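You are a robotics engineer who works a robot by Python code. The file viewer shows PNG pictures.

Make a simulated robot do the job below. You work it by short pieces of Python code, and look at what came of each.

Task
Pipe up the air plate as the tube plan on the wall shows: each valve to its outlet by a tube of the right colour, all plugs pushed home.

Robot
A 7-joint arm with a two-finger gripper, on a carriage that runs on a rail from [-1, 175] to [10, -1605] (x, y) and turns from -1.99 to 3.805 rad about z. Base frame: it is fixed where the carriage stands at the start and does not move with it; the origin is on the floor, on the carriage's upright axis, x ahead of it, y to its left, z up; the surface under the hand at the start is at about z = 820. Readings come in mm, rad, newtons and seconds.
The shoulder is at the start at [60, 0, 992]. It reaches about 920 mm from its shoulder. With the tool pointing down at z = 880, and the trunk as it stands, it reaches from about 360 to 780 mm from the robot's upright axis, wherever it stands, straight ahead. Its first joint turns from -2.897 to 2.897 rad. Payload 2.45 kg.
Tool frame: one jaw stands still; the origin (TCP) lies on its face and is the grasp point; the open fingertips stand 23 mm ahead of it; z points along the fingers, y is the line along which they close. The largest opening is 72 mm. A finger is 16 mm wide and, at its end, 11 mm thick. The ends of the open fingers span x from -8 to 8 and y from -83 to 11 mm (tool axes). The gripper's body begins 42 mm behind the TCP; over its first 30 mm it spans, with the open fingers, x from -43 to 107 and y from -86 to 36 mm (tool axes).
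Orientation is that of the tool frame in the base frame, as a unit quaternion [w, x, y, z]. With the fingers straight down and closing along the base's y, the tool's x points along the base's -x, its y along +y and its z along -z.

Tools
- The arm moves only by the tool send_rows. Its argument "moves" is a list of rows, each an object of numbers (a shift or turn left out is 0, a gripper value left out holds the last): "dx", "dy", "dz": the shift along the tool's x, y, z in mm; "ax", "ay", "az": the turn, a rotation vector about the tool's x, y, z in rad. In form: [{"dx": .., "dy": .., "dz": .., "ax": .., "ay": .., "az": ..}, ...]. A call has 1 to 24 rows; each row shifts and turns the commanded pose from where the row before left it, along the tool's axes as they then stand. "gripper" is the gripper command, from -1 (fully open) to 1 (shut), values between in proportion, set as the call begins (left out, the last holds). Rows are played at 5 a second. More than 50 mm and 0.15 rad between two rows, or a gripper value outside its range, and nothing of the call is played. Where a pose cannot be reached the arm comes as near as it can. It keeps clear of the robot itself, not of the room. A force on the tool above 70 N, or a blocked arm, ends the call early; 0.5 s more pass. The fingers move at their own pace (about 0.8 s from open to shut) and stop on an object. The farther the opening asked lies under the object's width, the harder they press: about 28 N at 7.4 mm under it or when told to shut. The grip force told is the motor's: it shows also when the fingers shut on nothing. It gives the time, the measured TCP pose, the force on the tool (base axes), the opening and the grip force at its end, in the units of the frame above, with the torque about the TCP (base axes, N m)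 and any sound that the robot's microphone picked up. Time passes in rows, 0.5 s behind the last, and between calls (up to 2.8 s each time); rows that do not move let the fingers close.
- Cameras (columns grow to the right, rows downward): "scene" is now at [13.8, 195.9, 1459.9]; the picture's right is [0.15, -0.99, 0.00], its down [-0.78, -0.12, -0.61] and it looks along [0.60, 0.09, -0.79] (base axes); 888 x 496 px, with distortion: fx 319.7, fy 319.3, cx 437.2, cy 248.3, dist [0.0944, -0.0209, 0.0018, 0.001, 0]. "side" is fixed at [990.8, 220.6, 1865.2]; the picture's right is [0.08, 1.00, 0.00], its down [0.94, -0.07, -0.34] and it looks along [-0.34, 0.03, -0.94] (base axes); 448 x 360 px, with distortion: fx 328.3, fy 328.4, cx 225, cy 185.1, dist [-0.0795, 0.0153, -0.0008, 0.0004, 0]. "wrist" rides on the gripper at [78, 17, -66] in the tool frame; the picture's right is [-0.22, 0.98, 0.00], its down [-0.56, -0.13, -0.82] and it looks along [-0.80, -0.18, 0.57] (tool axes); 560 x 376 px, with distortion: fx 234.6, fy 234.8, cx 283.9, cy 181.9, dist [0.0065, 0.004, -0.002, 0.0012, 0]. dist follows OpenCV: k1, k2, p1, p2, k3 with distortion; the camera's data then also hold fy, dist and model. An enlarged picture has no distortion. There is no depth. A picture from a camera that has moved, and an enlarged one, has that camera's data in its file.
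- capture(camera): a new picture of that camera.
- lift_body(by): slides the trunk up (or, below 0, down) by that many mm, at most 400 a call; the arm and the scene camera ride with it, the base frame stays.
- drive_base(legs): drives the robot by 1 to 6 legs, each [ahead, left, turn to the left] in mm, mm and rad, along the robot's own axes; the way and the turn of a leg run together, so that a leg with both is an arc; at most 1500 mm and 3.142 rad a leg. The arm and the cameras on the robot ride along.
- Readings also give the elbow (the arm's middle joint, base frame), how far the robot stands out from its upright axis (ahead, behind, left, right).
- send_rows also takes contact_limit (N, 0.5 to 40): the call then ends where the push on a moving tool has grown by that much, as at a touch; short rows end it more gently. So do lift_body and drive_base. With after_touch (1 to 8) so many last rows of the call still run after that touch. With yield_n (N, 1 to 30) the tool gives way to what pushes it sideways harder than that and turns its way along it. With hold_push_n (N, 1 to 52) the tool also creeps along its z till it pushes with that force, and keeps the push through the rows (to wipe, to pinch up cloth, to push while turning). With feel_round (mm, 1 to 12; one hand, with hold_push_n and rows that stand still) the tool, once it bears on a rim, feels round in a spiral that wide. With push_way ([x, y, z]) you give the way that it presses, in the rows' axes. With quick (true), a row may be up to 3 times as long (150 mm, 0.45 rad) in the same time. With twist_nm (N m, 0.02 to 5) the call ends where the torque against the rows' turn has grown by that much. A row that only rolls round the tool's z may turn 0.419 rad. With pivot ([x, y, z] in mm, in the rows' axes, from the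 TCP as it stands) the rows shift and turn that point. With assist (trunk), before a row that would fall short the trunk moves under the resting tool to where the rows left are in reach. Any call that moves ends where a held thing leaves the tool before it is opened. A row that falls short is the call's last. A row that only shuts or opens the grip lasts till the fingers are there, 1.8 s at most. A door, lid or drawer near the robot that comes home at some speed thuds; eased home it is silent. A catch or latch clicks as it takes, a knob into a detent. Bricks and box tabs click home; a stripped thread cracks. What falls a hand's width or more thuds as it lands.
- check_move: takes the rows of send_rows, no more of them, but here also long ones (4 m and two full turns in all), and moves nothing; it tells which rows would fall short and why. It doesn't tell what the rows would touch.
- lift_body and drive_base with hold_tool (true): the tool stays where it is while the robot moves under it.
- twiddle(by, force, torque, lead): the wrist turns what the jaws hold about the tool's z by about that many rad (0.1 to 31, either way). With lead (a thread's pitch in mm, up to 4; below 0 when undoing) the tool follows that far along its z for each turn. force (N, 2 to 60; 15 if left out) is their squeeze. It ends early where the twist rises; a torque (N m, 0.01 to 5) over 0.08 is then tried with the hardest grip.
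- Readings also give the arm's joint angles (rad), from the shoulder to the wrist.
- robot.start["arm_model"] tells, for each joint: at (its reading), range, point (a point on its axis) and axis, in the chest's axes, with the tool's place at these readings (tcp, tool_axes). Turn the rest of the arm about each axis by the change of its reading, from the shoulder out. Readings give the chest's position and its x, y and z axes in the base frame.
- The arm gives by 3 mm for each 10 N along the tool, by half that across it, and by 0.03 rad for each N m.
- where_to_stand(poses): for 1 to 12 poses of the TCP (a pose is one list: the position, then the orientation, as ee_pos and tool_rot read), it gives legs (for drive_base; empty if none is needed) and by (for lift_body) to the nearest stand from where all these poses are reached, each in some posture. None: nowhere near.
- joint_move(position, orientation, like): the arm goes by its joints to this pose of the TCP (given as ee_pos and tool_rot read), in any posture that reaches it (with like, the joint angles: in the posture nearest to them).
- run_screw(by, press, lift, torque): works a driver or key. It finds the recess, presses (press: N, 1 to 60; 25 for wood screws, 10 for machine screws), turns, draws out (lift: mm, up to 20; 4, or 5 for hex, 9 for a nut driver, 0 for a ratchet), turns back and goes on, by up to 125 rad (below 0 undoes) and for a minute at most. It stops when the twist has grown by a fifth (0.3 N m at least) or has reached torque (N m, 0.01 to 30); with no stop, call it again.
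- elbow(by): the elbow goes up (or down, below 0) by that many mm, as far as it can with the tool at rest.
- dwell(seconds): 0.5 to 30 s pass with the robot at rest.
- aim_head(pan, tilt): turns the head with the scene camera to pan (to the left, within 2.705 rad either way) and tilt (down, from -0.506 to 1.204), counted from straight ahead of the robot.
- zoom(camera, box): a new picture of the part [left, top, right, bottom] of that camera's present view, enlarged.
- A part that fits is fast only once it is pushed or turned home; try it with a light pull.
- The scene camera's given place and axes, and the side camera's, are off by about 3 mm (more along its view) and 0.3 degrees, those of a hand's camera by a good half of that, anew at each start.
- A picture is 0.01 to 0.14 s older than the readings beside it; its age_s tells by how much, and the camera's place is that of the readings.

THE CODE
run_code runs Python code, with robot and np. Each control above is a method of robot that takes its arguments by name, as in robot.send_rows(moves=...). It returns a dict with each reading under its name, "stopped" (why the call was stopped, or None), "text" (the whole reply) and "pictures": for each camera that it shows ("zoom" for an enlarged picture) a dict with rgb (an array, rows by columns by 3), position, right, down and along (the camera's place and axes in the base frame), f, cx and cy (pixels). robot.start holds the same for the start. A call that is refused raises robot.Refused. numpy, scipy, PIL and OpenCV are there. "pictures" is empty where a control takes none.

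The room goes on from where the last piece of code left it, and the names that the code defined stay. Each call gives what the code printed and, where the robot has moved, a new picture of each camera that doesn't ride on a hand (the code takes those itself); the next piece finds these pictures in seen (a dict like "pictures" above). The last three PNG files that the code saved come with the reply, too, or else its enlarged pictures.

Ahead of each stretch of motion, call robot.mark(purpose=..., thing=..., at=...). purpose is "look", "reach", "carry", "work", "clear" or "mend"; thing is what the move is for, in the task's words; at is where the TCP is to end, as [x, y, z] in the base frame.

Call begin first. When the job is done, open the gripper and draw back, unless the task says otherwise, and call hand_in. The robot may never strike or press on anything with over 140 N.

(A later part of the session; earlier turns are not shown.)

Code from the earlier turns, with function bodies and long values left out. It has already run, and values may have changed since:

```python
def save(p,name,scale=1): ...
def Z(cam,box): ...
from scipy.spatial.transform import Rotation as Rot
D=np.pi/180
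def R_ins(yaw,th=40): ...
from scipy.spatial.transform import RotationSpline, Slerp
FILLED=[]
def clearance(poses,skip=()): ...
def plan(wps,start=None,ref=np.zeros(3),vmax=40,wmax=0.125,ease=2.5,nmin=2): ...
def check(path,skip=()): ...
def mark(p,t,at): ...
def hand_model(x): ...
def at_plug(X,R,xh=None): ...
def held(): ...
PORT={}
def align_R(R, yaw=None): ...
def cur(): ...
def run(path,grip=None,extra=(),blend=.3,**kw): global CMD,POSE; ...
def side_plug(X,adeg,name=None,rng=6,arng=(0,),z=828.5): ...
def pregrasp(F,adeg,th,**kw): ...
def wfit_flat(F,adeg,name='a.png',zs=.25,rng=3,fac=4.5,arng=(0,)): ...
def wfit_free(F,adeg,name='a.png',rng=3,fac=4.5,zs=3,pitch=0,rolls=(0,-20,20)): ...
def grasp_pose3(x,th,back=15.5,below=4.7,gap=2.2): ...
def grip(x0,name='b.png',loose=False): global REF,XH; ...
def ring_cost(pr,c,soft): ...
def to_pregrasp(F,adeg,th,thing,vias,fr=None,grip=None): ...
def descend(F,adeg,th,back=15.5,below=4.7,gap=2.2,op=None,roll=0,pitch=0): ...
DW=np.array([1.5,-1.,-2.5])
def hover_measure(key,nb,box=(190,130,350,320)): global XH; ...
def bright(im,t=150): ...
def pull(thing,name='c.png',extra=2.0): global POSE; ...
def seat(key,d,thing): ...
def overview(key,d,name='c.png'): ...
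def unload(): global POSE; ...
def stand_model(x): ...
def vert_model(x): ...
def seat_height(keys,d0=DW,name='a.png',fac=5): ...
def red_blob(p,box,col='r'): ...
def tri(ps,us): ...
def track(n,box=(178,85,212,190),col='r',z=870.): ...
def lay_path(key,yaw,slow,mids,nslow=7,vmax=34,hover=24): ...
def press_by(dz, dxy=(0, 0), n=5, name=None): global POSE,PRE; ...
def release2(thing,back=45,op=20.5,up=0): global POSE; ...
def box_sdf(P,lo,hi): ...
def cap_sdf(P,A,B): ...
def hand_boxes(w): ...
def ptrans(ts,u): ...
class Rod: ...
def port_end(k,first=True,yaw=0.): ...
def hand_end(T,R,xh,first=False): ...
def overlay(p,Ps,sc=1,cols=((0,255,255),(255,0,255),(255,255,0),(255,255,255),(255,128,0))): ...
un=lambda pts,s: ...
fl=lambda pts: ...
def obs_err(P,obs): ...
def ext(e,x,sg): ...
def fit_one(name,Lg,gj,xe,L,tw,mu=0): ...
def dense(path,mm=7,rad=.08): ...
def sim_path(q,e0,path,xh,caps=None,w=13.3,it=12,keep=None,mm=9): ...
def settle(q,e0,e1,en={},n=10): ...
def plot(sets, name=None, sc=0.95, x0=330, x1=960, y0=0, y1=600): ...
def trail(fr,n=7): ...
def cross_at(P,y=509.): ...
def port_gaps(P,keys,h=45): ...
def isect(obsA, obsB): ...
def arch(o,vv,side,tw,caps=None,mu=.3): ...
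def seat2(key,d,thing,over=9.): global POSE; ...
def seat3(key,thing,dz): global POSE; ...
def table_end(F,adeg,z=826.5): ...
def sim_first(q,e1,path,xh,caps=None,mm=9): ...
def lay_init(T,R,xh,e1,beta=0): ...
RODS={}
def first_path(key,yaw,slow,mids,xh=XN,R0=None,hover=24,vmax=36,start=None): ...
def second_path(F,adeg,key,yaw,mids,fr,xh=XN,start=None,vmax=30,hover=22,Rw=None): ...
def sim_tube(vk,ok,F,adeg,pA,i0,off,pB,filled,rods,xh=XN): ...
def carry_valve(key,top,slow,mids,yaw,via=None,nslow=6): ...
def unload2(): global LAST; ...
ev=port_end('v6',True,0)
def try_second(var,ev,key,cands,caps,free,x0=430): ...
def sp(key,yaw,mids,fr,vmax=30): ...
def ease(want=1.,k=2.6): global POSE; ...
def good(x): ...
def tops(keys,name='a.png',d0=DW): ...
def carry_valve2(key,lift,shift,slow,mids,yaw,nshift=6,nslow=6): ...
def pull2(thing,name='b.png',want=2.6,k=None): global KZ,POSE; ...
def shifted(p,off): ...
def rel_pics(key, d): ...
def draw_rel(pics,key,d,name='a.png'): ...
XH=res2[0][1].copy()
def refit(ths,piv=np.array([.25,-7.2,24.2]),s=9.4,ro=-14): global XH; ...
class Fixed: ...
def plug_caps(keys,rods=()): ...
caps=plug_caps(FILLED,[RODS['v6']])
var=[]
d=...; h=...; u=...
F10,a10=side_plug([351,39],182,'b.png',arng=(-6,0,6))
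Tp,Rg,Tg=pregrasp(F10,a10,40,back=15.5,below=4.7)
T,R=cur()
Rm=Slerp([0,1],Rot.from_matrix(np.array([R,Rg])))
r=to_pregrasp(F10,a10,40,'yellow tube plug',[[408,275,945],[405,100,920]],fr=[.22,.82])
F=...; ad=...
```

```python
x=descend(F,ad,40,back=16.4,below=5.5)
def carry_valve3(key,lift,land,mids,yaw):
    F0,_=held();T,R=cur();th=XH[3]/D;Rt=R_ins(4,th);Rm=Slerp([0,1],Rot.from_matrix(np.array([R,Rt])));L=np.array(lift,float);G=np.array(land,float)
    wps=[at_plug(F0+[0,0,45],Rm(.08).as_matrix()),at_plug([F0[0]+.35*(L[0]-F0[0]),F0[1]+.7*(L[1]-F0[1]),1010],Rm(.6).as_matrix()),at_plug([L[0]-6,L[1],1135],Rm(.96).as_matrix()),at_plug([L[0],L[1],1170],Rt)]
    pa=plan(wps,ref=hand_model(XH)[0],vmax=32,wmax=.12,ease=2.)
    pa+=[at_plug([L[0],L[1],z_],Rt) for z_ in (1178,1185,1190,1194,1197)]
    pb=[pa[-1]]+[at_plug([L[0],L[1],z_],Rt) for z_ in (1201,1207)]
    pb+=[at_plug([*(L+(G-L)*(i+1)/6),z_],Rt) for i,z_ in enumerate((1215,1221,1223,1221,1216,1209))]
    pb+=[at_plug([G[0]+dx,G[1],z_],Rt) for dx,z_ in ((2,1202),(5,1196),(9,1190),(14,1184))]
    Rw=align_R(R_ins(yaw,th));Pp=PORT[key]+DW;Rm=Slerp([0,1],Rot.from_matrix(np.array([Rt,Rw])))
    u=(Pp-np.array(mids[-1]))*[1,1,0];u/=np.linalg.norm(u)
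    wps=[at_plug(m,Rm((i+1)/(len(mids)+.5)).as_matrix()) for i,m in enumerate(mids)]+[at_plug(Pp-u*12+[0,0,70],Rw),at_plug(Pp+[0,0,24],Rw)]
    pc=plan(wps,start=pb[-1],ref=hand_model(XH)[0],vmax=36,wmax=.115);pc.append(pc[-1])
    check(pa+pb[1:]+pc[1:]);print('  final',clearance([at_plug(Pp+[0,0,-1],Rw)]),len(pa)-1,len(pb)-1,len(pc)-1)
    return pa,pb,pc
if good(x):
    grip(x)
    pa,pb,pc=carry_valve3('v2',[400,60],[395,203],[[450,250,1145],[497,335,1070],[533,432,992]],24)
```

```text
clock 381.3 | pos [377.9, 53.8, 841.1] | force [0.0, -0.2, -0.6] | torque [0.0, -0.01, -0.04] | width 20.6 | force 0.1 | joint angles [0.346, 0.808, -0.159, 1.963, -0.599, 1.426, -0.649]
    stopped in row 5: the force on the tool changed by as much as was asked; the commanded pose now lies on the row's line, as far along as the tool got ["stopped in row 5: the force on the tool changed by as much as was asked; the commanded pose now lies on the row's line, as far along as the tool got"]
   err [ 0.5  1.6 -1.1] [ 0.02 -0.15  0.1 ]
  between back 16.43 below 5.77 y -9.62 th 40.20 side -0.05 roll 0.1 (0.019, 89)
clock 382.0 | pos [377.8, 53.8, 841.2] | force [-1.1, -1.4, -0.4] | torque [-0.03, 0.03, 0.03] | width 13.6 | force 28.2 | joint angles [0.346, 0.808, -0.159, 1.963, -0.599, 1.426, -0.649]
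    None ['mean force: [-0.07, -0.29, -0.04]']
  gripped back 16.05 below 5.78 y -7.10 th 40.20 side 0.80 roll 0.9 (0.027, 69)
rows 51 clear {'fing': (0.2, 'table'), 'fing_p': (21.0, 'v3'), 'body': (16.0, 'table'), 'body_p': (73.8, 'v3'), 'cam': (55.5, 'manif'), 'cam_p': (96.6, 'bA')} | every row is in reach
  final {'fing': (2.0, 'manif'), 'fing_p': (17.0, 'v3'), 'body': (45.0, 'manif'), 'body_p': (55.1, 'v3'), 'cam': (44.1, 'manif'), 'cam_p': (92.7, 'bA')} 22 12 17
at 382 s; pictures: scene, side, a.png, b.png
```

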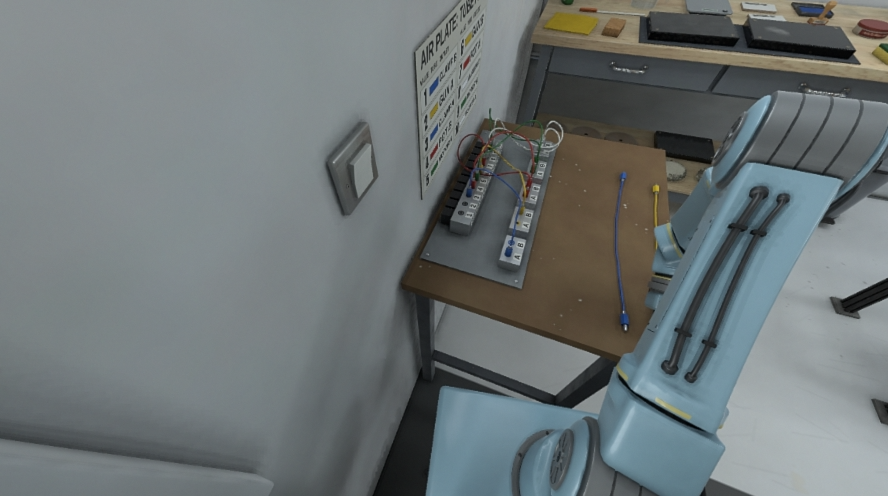

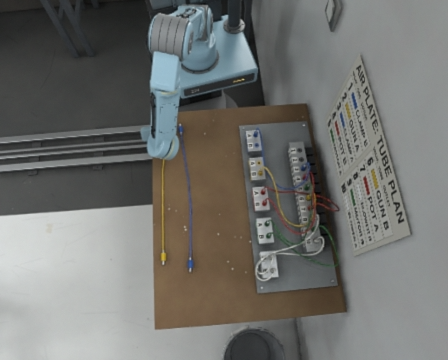

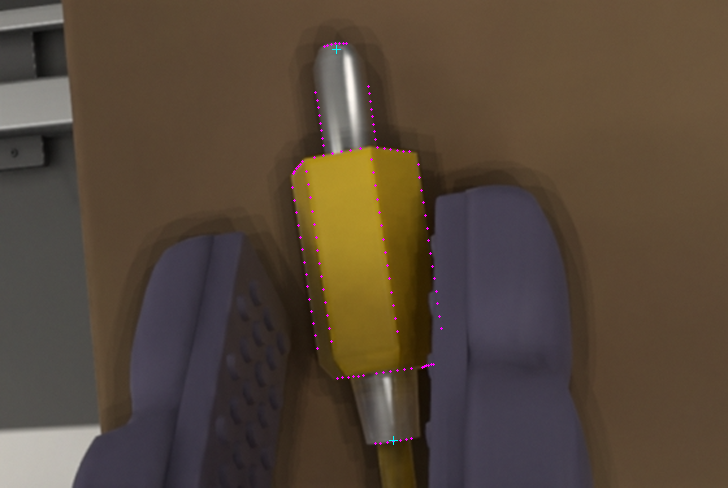

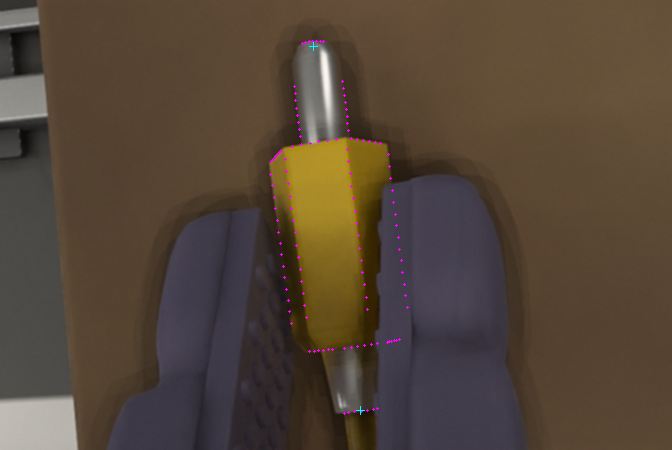

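```python
mark('carry','yellow tube to valve 2',pc[-1][0]);r=run(pa,blend=0)
if not r['stopped']: r=run(pb,blend=0)
pm=Z('side',[150,90,290,210]);save(pm,'a.png',2);save(Z('scene',[480,150,720,380]),'b.png',1.4)
```

```text
clock 386.7 | pos [383.5, 64.9, 1225.5] | force [-0.5, 0.3, 0.5] | torque [0.01, 0.02, 0.04] | width 13.6 | force 28.4 | joint angles [0.429, -0.302, -0.23, 2.059, 0.131, 0.927, -0.962]
   err [-0.9 -1.  -0.1] [ 0.03  0.18 -0.08]
clock 389.6 | pos [393.9, 206.8, 1212.1] | force [-0.4, 0.1, 0.1] | torque [0.03, 0.0, -0.01] | width 13.6 | force 27.6 | joint angles [0.506, -0.372, 0.243, 2.145, 0.052, 0.784, -0.457]
   err [ 0.5 -2.1 -0.5] [ 0.03  0.18 -0.08]
at 390 s; pictures: scene, side, a.png, b.png
```

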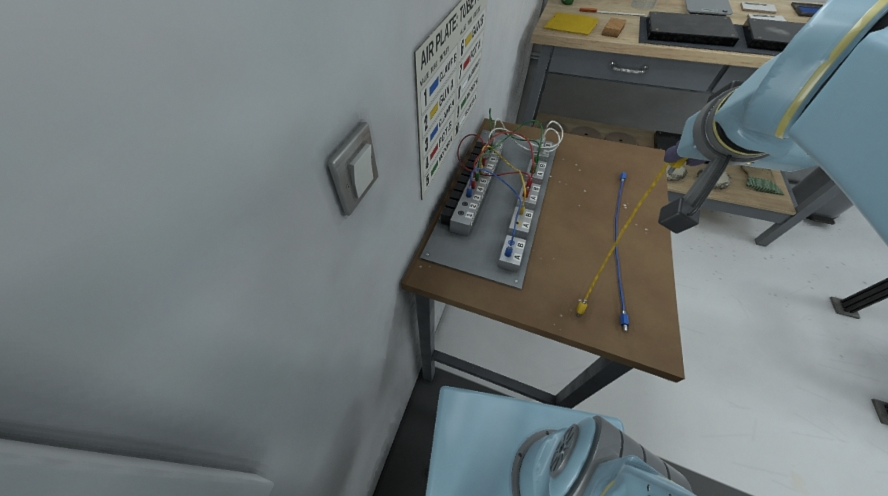

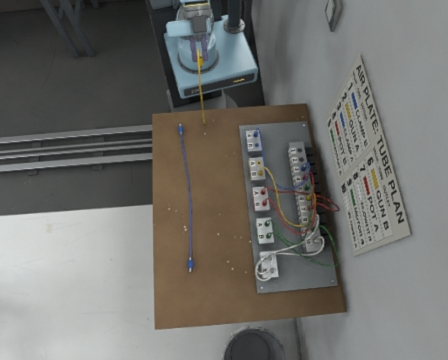

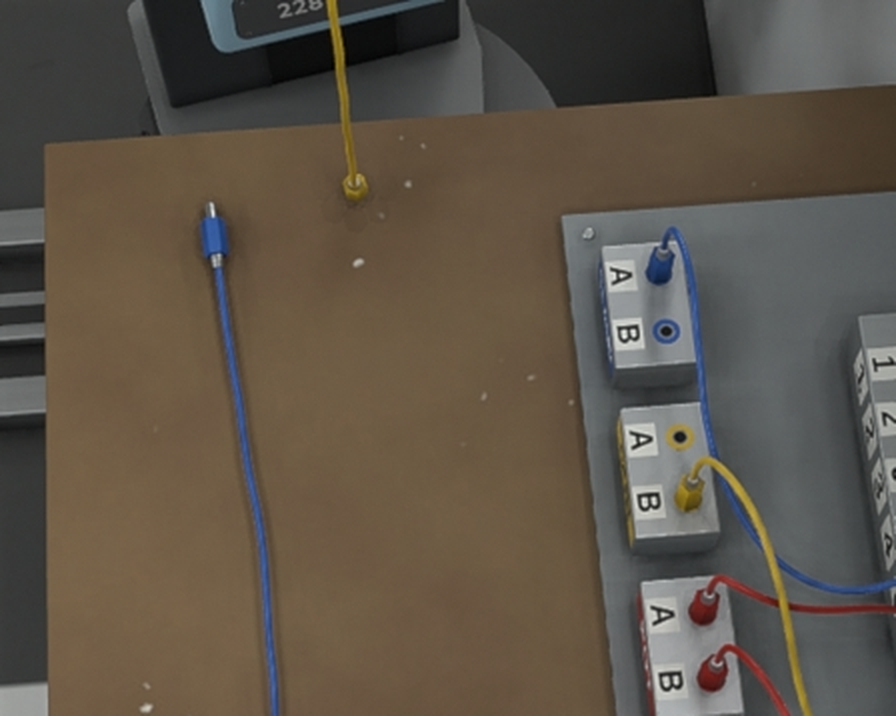

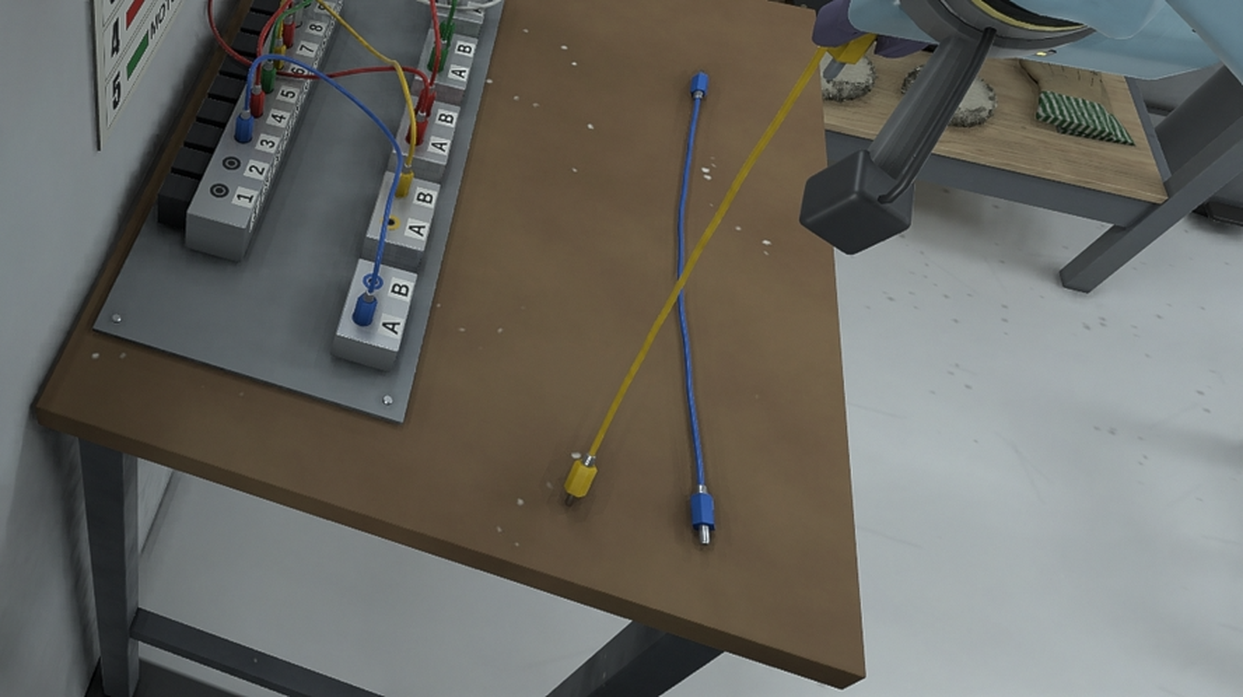

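```python
r=run(pc);print('elbow',r['elbow'])
if not r['stopped']:
    d,u,v,sc,h,l=hover_measure('v2',['v1'],box=(170,90,340,250))
```

```text
clock 395.2 | pos [541.3, 507.7, 922.1] | force [-0.5, 0.5, 0.8] | torque [-0.01, 0.01, -0.02] | width 13.6 | force 28.0 | joint angles [-0.162, 0.607, 0.358, 1.974, -2.044, 0.403, 1.913]
   err [-0.5 -0.3 -0.3] [ 0.24 -0.12 -0.25]
elbow [295.4, 294.1, 1303.6]
  now back 16.25 below 5.51 y -7.29 th 41.21 side 0.90 roll 1.6 (0.026, 73)
  d [ 1.95  0.81 -2.59] (0.66, [0.88, 0.86]) F-port [-0.51 -1.92 23.97] axis [-0.006  0.001 -1.   ]
  overhead: along -0.67 lateral -1.72 (shift 0.55 -0.15) score 19
at 395 s; pictures: scene, side, a.png, c.png, b.png
```

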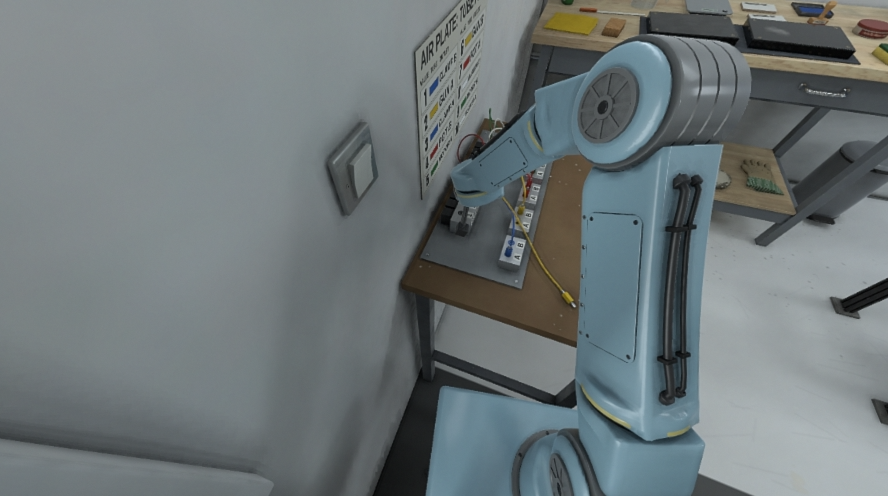

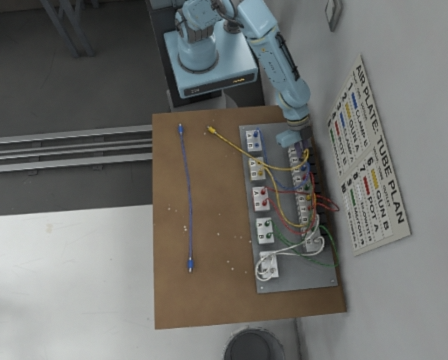

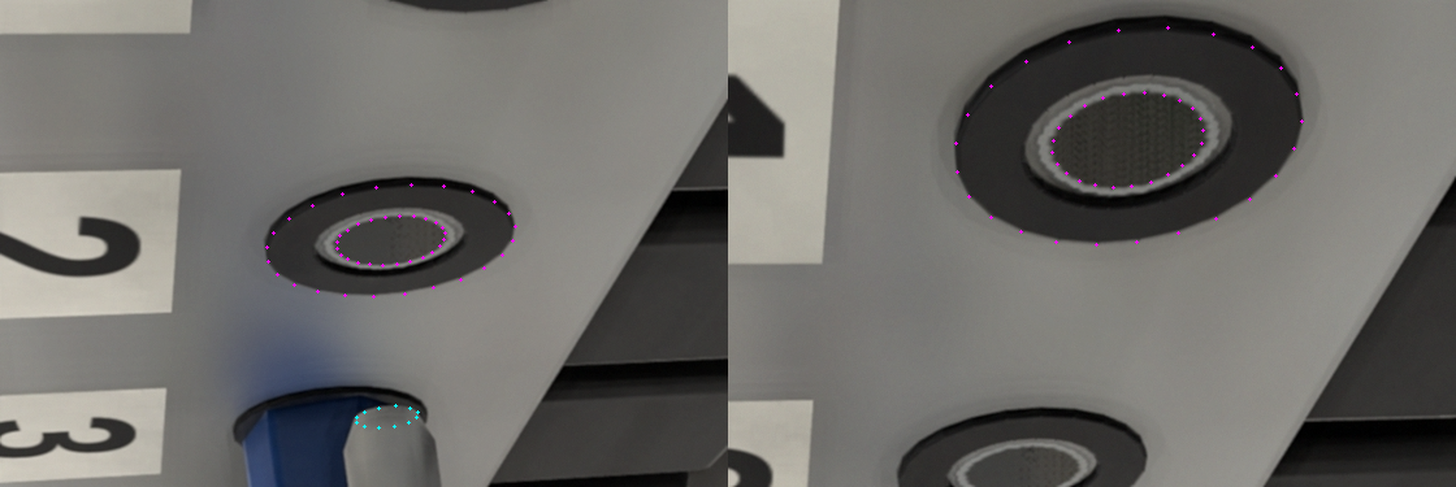

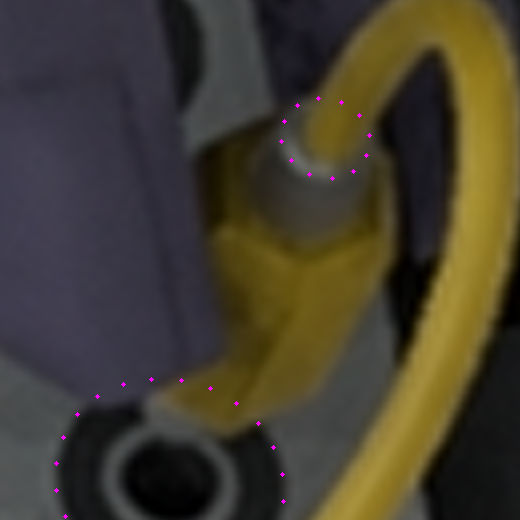

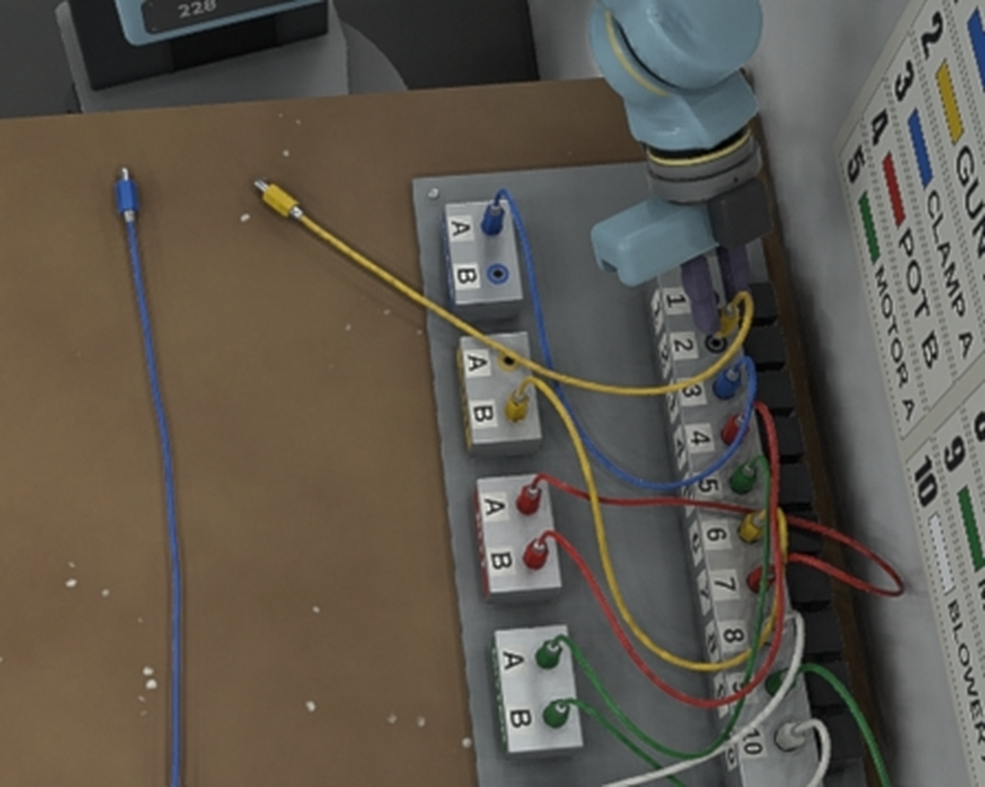

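```python
ok=seat2('v2',d-h*u*.5,'yellow plug into valve 2',over=8.)
```

```text
clock 396.5 | pos [540.6, 509.5, 907.8] | force [-0.9, 2.2, 3.2] | torque [0.1, -0.03, 0.04] | width 13.6 | force 28.0 | joint angles [-0.141, 0.644, 0.387, 1.979, -2.136, 0.44, 1.972]
   err [-1.3 -0.2  1.4] [0.11 0.02 0.04]
clock 397.8 | pos [541.5, 508.2, 898.2] | force [-0.3, 2.7, 16.8] | torque [0.07, -0.14, 0.05] | width 13.6 | force 27.6 | joint angles [-0.124, 0.672, 0.414, 1.986, -2.217, 0.483, 2.019]
    None ['heard: snap']
   preload 6.4
clock 399.1 | pos [542.0, 508.3, 898.4] | force [-0.5, 2.0, -1.8] | torque [0.08, 0.04, 0.02] | width 13.6 | force 27.7 | joint angles [-0.129, 0.667, 0.405, 1.981, -2.178, 0.463, 1.995]
    None ['mean force: [-0.39, 2.67, -2.0]']
   k 2.35 up 8.2
HOLDS
at 399 s; pictures: scene, side, b.png
```

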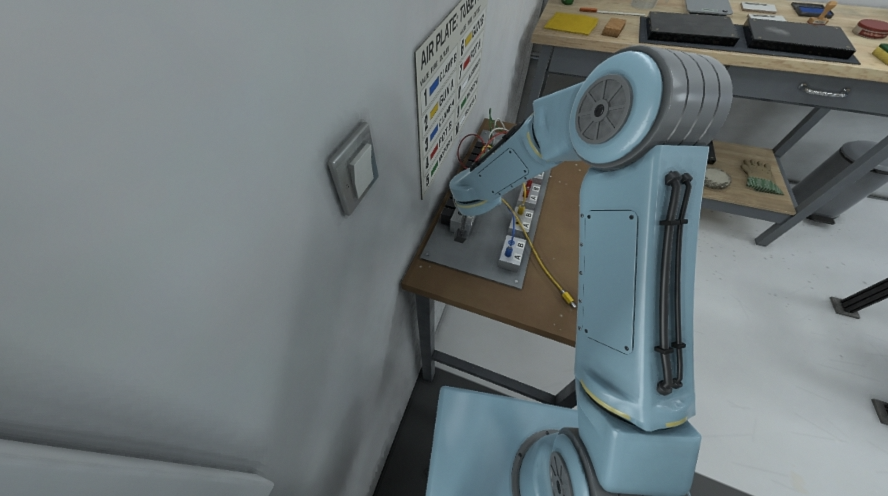

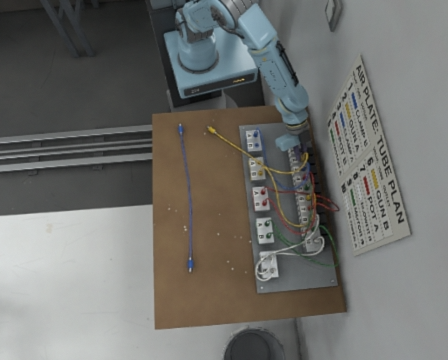

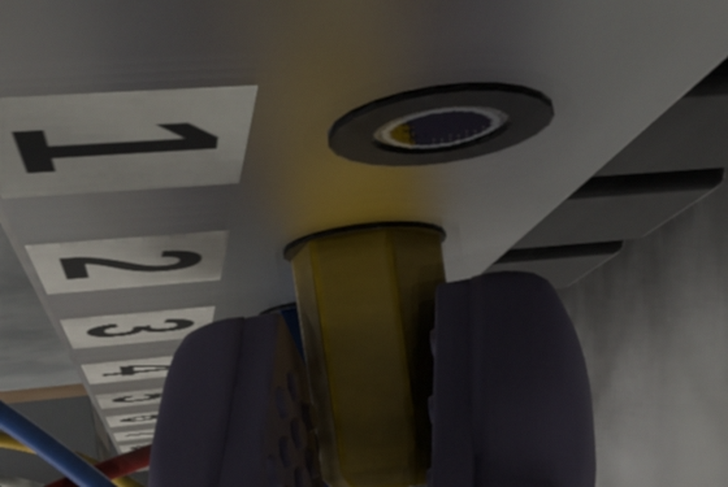

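```python
r=release2('yellow plug in valve 2');print('elbow',r['elbow']);tops(['v2','v3'],'a.png')
Fl,al=side_plug([386,205],228,'b.png',rng=9,arng=(-12,-6,0,6,12))
PY3=Z('side',[195,110,335,220]);save(PY3,'c.png',2.2)
for th in (42,46):
    Tg,Rg=grasp_pose3(np.r_[Fl,al*D,0,0],th,16,5.4,2);print(th,clearance([(Tg,Rg)]))
Tp,Rg,Tg=pregrasp(Fl,al,43,back=15.5,below=4.7);T,R=cur();Rm=Slerp([0,1],Rot.from_matrix(np.array([R,Rg])))
check(plan([(np.array([470,435,1000.]),Rm(.2).as_matrix()),(np.array([420,285,950.]),Rm(.8).as_matrix()),(Tp,Rg),(Tg,Rg)],ref=np.array([0,-7,20.]),ease=2))
```

```text
clock 400.6 | pos [516.2, 497.2, 932.2] | force [0.1, -0.5, -0.5] | torque [0.0, 0.0, 0.01] | width 20.4 | force 0.0 | joint angles [-0.127, 0.552, 0.41, 2.059, -2.084, 0.433, 1.953]
   err [ 2.  -1.7 -0.4] [-0.1   0.09  0.22]
elbow [284.7, 278.2, 1320.4]
  side plug [391.1 210.4 828.5] 225.4 (0.166, 109)
42 {'fing': (1.1, 'table'), 'fing_p': (93.1, 'bA'), 'body': (19.3, 'table'), 'body_p': (30.6, 'bA'), 'cam': (116.8, 'bblk'), 'cam_p': (120.8, 'bA')}
46 {'fing': (1.1, 'table'), 'fing_p': (95.8, 'bA'), 'body': (24.3, 'table'), 'body_p': (37.3, 'bA'), 'cam': (120.3, 'table'), 'cam_p': (129.1, 'bA')}
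rows 16 clear {'fing': (1.8, 'table'), 'fing_p': (19.7, 'v2'), 'body': (21.2, 'table'), 'body_p': (32.8, 'bA'), 'cam': (84.0, 'manif'), 'cam_p': (94.0, 'bA')} | every row is in reach
at 401 s; pictures: scene, side, a.png, b.png, c.png
```

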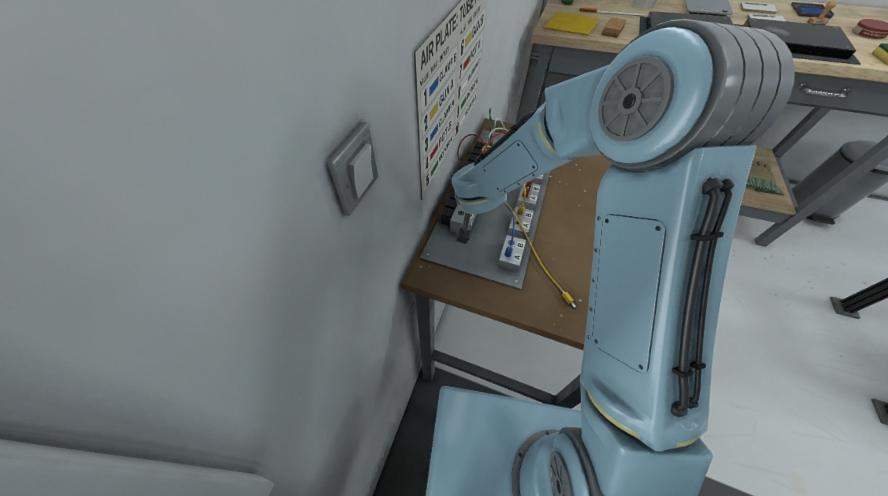

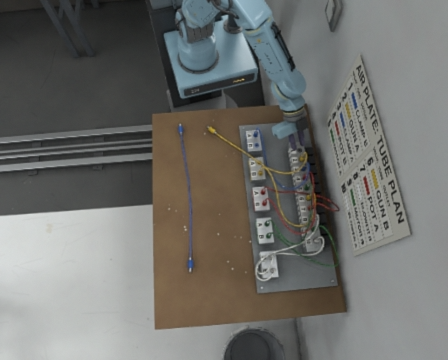

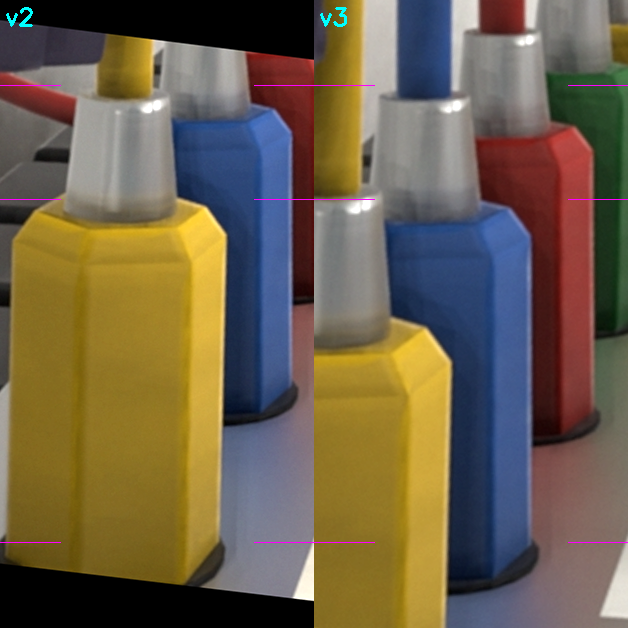

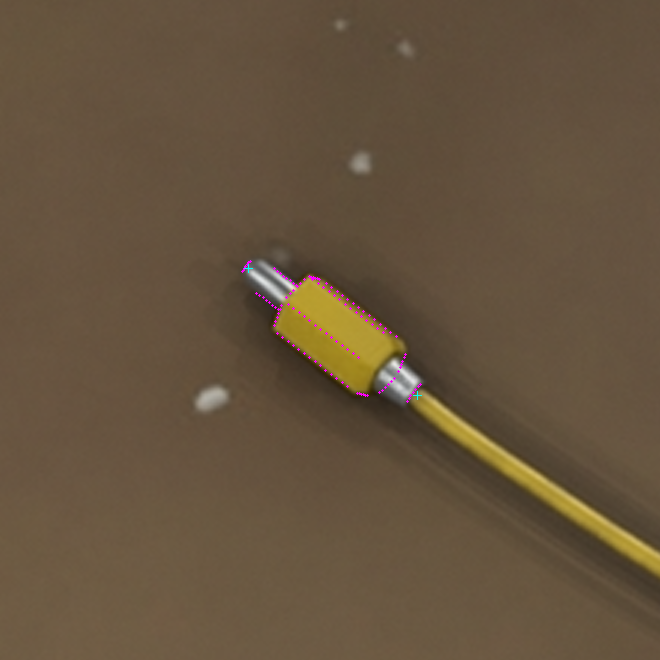

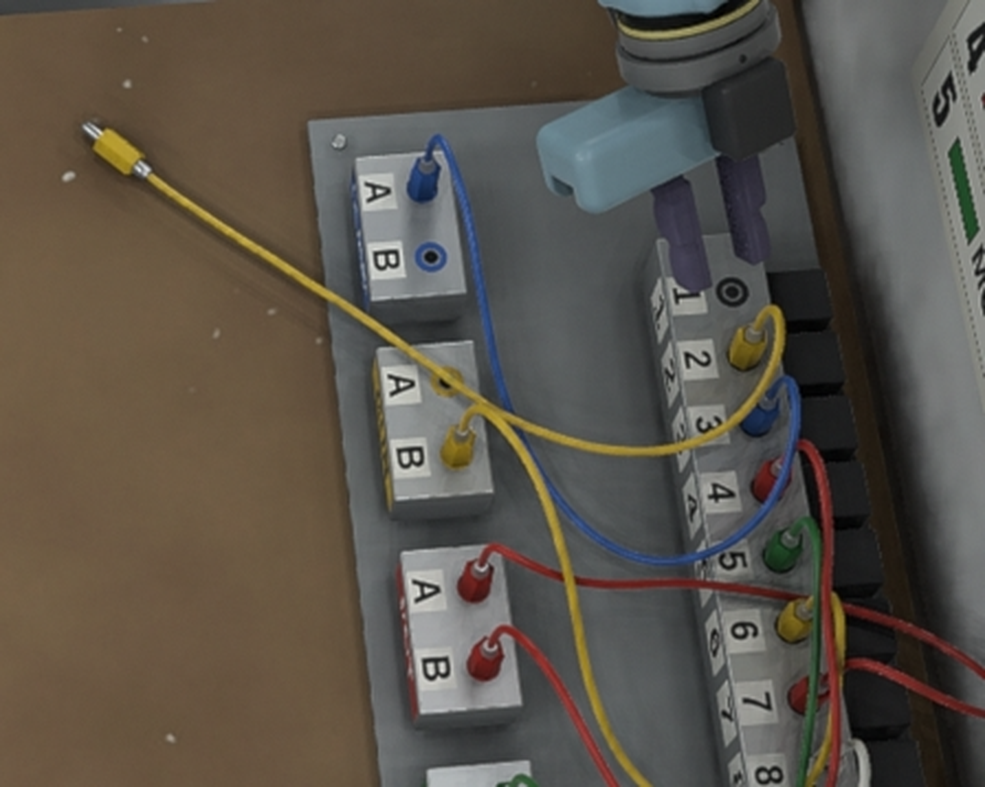

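```python
import inspect
print(FILLED)
print(cur())
p=robot.capture(camera='side')['pictures']['side']
from PIL import Image
Image.fromarray(p['rgb']).resize((896,720)).save('side_now.png')
p=robot.capture(camera='scene')['pictures']['scene']
Image.fromarray(p['rgb']).save('scene_now.png')
```

```text
['wB', 'wA', 'v10', 'gB', 'v9', 'v8', 'rA', 'v7', 'v6', 'yB', 'v5', 'gA', 'v4', 'rB', 'v3', 'bA', 'v2']
(array([514.83091017, 498.40491176, 932.50355951]), array([[-0.6939754 , -0.40687577,  0.59401199],
       [-0.31631586,  0.91342703,  0.25611587],
       [-0.64679395, -0.0101573 , -0.76259715]]))
at 401 s; pictures: side_now.png, scene_now.png
```

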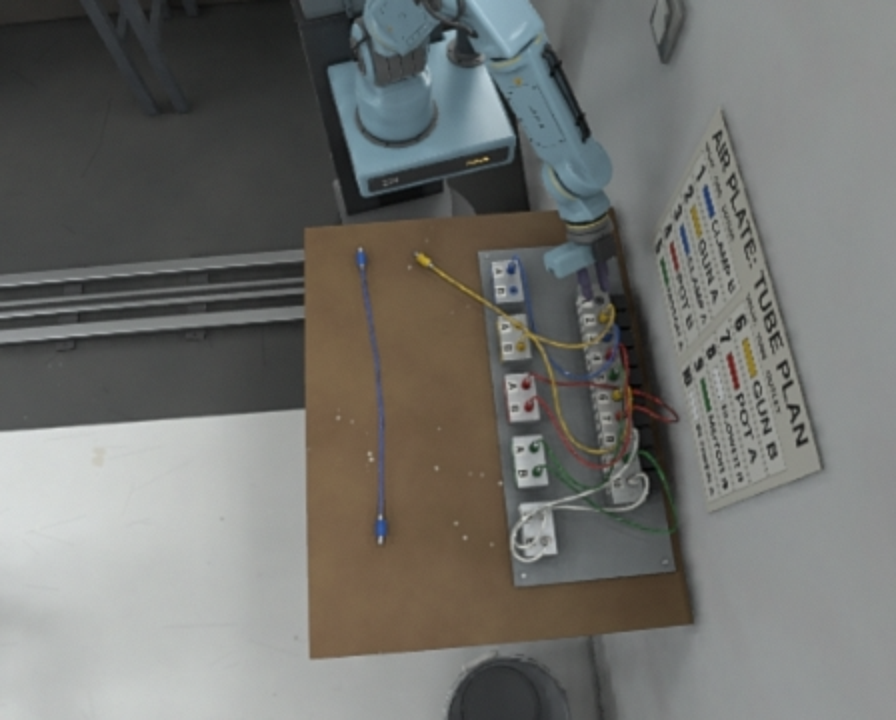

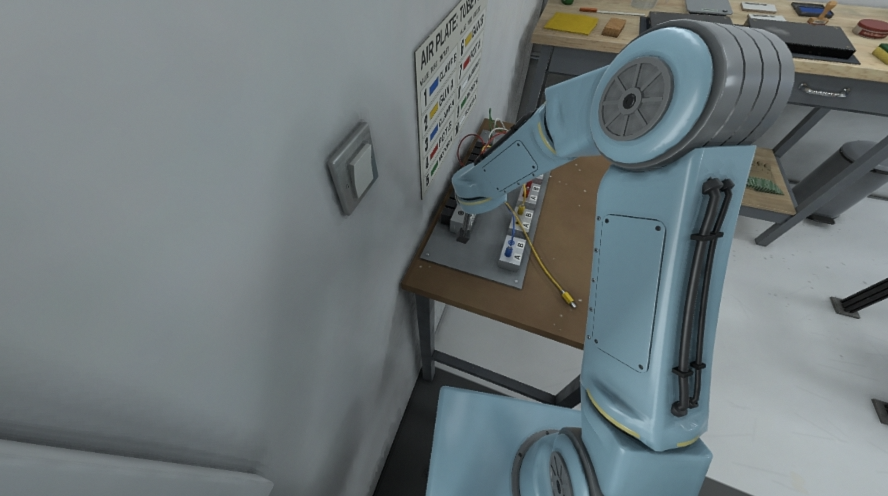

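```python
print(Fl,al)
r=to_pregrasp(Fl,al,43,'loose plug of the yellow tube',[[470,435,1000],[420,285,950]],fr=[.2,.8])
xl=wfit_free(Fl,al,zs=1.5,rng=4,rolls=(0,-15,15,30))
```

```text
[392.01124831 210.38072249 826.49962687] 225.4215800001684
rows 16 clear {'fing': (27.8, 'table'), 'fing_p': (19.7, 'v2'), 'body': (33.1, 'bblk'), 'body_p': (38.0, 'bA'), 'cam': (84.0, 'manif'), 'cam_p': (94.0, 'bA')} | every row is in reach
clock 404.2 | pos [412.6, 248.2, 870.5] | force [-0.5, -0.2, -0.5] | torque [0.01, -0.01, -0.02] | width 20.4 | force 0.1 | joint angles [0.29, 0.82, 0.583, 1.958, -1.129, 1.702, -0.38]
   err [-2.9  0.8  1.2] [-0.39  0.13 -0.11]
  wrist plug [393.8 210.9 825.6] [224.5   0.7   3.4] (0.022, 91)
  wrist plug [393.8 210.9 825.7] [224.4   0.6   2.6] (0.024, 92)
  wrist plug [393.8 210.9 825.6] [224.6   0.7   3.4] (0.025, 91)
  wrist plug [393.8 210.9 825.6] [224.7   0.7   3.4] (0.027, 91)
at 404 s; pictures: scene, side, a.png
```

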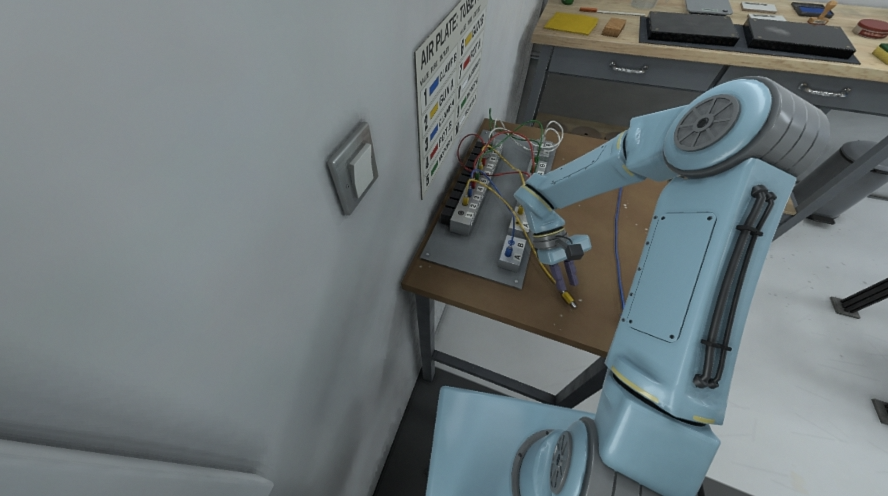

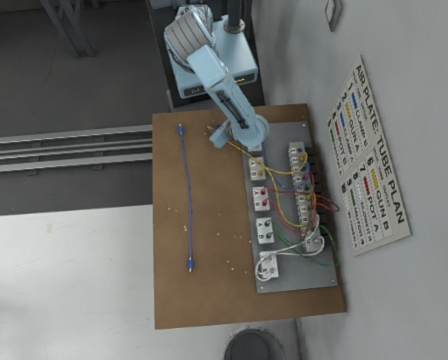

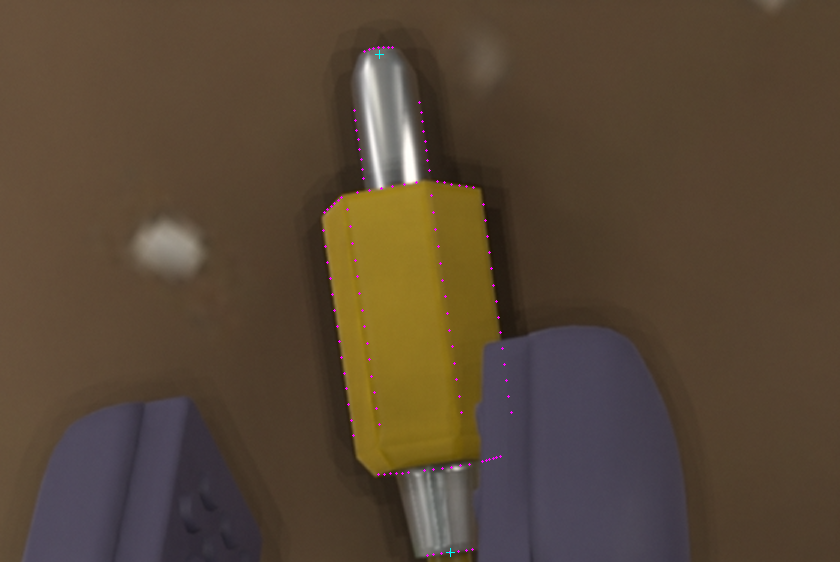

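```python
x=descend(np.r_[xl[:2],826.3],xl[3]/D,42,back=16.4,below=5.4,gap=2.0)
print(good(x))
if good(x): grip(x)
```

```text
clock 405.9 | pos [407.6, 235.8, 842.1] | force [-0.6, -0.4, 1.5] | torque [-0.01, 0.01, -0.03] | width 20.4 | force 0.1 | joint angles [0.298, 0.869, 0.56, 1.983, -1.134, 1.632, -0.323]
   err [ 0.4 -1.6 -0.1] [ 0.29 -0.18  0.13]
  between back 17.09 below 4.91 y -8.20 th 42.40 side 0.28 roll 0.4 (0.022, 89)
True
clock 406.6 | pos [407.7, 235.8, 842.1] | force [-0.7, 0.1, 0.0] | torque [-0.02, 0.0, 0.0] | width 13.6 | force 27.5 | joint angles [0.298, 0.869, 0.56, 1.983, -1.134, 1.632, -0.323]
    None ['mean force: [-0.2, -0.24, -0.13]']
  gripped back 17.00 below 5.20 y -7.08 th 42.44 side 0.32 roll -0.4 (0.021, 82)
at 407 s; pictures: scene, side, a.png, b.png
```

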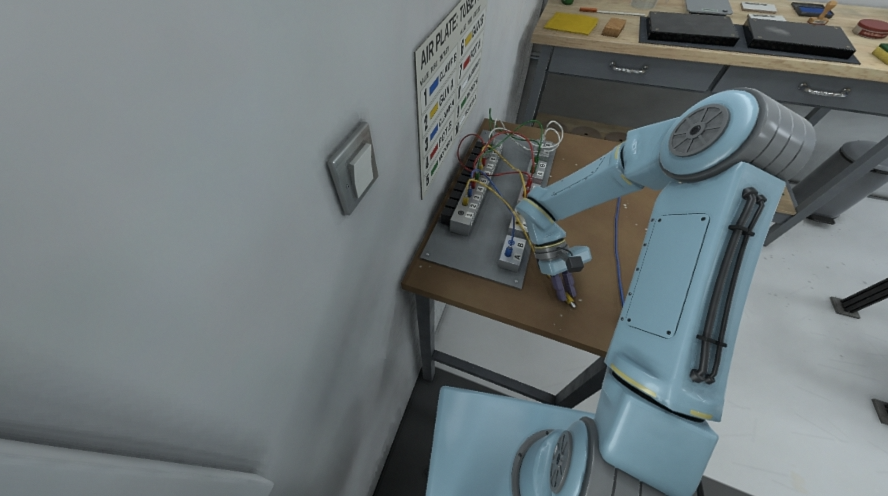

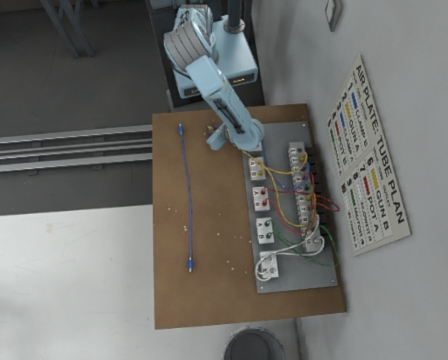

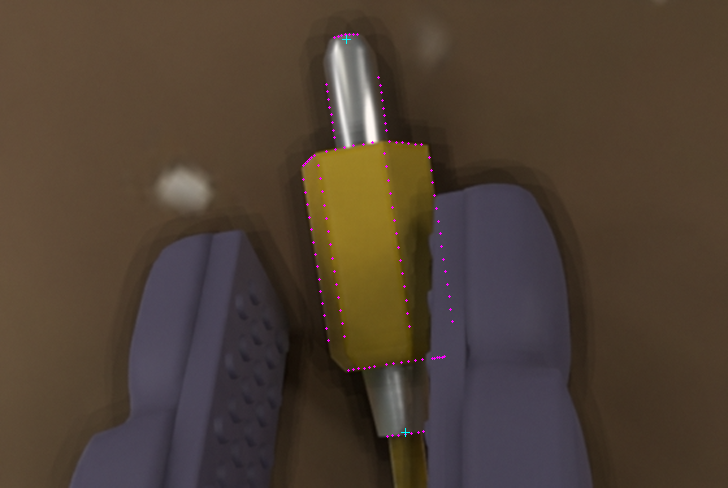

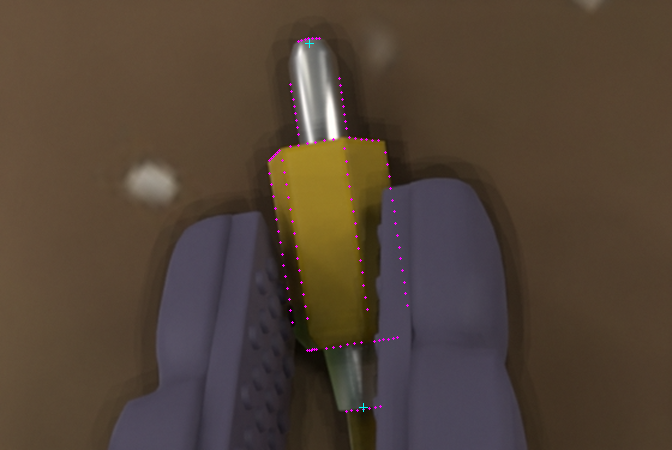

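```python
print(RODS.keys())
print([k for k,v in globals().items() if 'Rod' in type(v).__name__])
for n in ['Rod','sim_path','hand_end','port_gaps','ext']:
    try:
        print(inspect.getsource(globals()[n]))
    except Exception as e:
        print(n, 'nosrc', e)
print(type(var),len(var),[ (q.P[0].round(),q.P[-1].round(),round(q.tw/D)) for q in var]); print(ev); print(len(caps))
save(Z('side',[200,110,350,240]),'a.png',2.2)
```

```text
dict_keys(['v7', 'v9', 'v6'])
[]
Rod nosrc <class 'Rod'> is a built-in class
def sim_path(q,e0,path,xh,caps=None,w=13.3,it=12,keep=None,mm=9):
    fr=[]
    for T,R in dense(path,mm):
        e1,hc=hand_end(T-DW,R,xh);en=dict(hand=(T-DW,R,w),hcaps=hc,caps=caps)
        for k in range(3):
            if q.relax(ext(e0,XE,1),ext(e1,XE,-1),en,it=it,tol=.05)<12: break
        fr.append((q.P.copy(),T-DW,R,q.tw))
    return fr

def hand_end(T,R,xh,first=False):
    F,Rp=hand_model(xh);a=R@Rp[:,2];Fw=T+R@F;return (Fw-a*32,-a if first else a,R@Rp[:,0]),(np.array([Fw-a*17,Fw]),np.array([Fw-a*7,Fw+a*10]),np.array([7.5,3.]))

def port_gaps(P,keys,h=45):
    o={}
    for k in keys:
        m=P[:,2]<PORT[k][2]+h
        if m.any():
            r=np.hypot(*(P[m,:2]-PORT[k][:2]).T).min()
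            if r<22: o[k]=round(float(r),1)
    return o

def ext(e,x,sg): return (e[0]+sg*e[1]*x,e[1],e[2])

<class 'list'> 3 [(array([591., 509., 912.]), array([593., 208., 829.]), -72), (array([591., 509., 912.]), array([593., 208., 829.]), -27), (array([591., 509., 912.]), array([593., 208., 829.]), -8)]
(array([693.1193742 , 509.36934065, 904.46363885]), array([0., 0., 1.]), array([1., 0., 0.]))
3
at 407 s; pictures: a.png
```

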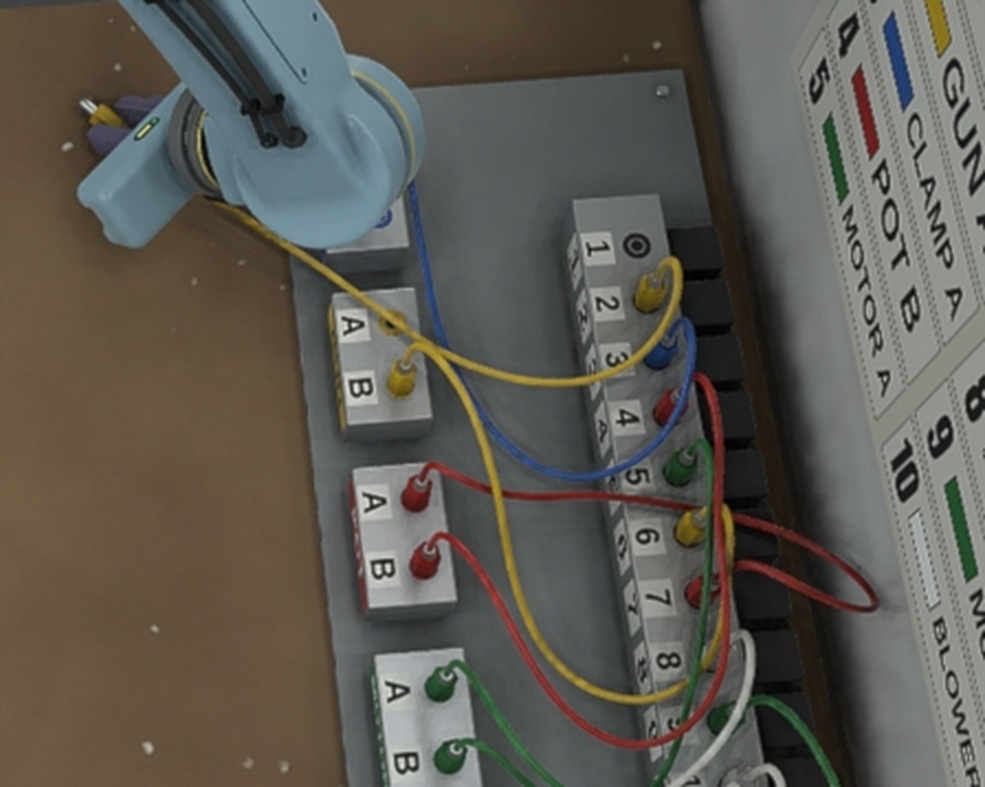

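```python
for yaw in (45,55,62,70):
    path=sp('yA',yaw,[[462,272,903],[532,346,915]],[.65,.98]);path.append(path[-1])
    print(yaw);check(path)
    print('   final',clearance([at_plug(PORT['yA']+DW+[0,0,-1],path[-1][1])]))
```

```text
45
rows 18 clear {'fing': (0.8, 'table'), 'fing_p': (17.9, 'yB'), 'body': (19.4, 'table'), 'body_p': (32.4, 'bA'), 'cam': (39.1, 'bblk'), 'cam_p': (47.4, 'bA')} | every row is in reach
   final {'fing': (2.4, 'yblk'), 'fing_p': (13.9, 'yB'), 'body': (43.5, 'bblk'), 'body_p': (38.6, 'bA'), 'cam': (23.4, 'bblk'), 'cam_p': (46.6, 'bA')}
55
rows 18 clear {'fing': (0.8, 'table'), 'fing_p': (13.7, 'yB'), 'body': (19.4, 'table'), 'body_p': (32.4, 'bA'), 'cam': (51.1, 'bblk'), 'cam_p': (65.7, 'bA')} | every row is in reach
   final {'fing': (2.4, 'yblk'), 'fing_p': (9.7, 'yB'), 'body': (43.5, 'bblk'), 'body_p': (48.8, 'bA'), 'cam': (40.4, 'bblk'), 'cam_p': (65.1, 'bA')}
62
rows 18 clear {'fing': (0.8, 'table'), 'fing_p': (11.1, 'yB'), 'body': (19.4, 'table'), 'body_p': (32.4, 'bA'), 'cam': (60.2, 'bblk'), 'cam_p': (78.4, 'bA')} | every row is in reach
   final {'fing': (2.4, 'yblk'), 'fing_p': (7.1, 'yB'), 'body': (43.6, 'bblk'), 'body_p': (51.6, 'yB'), 'cam': (40.6, 'table'), 'cam_p': (77.9, 'bA')}
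70
rows 19 clear {'fing': (0.8, 'table'), 'fing_p': (8.7, 'yB'), 'body': (19.4, 'table'), 'body_p': (32.4, 'bA'), 'cam': (63.6, 'table'), 'cam_p': (92.6, 'bA')} | every row is in reach
   final {'fing': (2.4, 'yblk'), 'fing_p': (4.7, 'yB'), 'body': (44.6, 'bblk'), 'body_p': (47.7, 'yB'), 'cam': (40.6, 'table'), 'cam_p': (92.2, 'bA')}
at 407 s; pictures: scene, side
```

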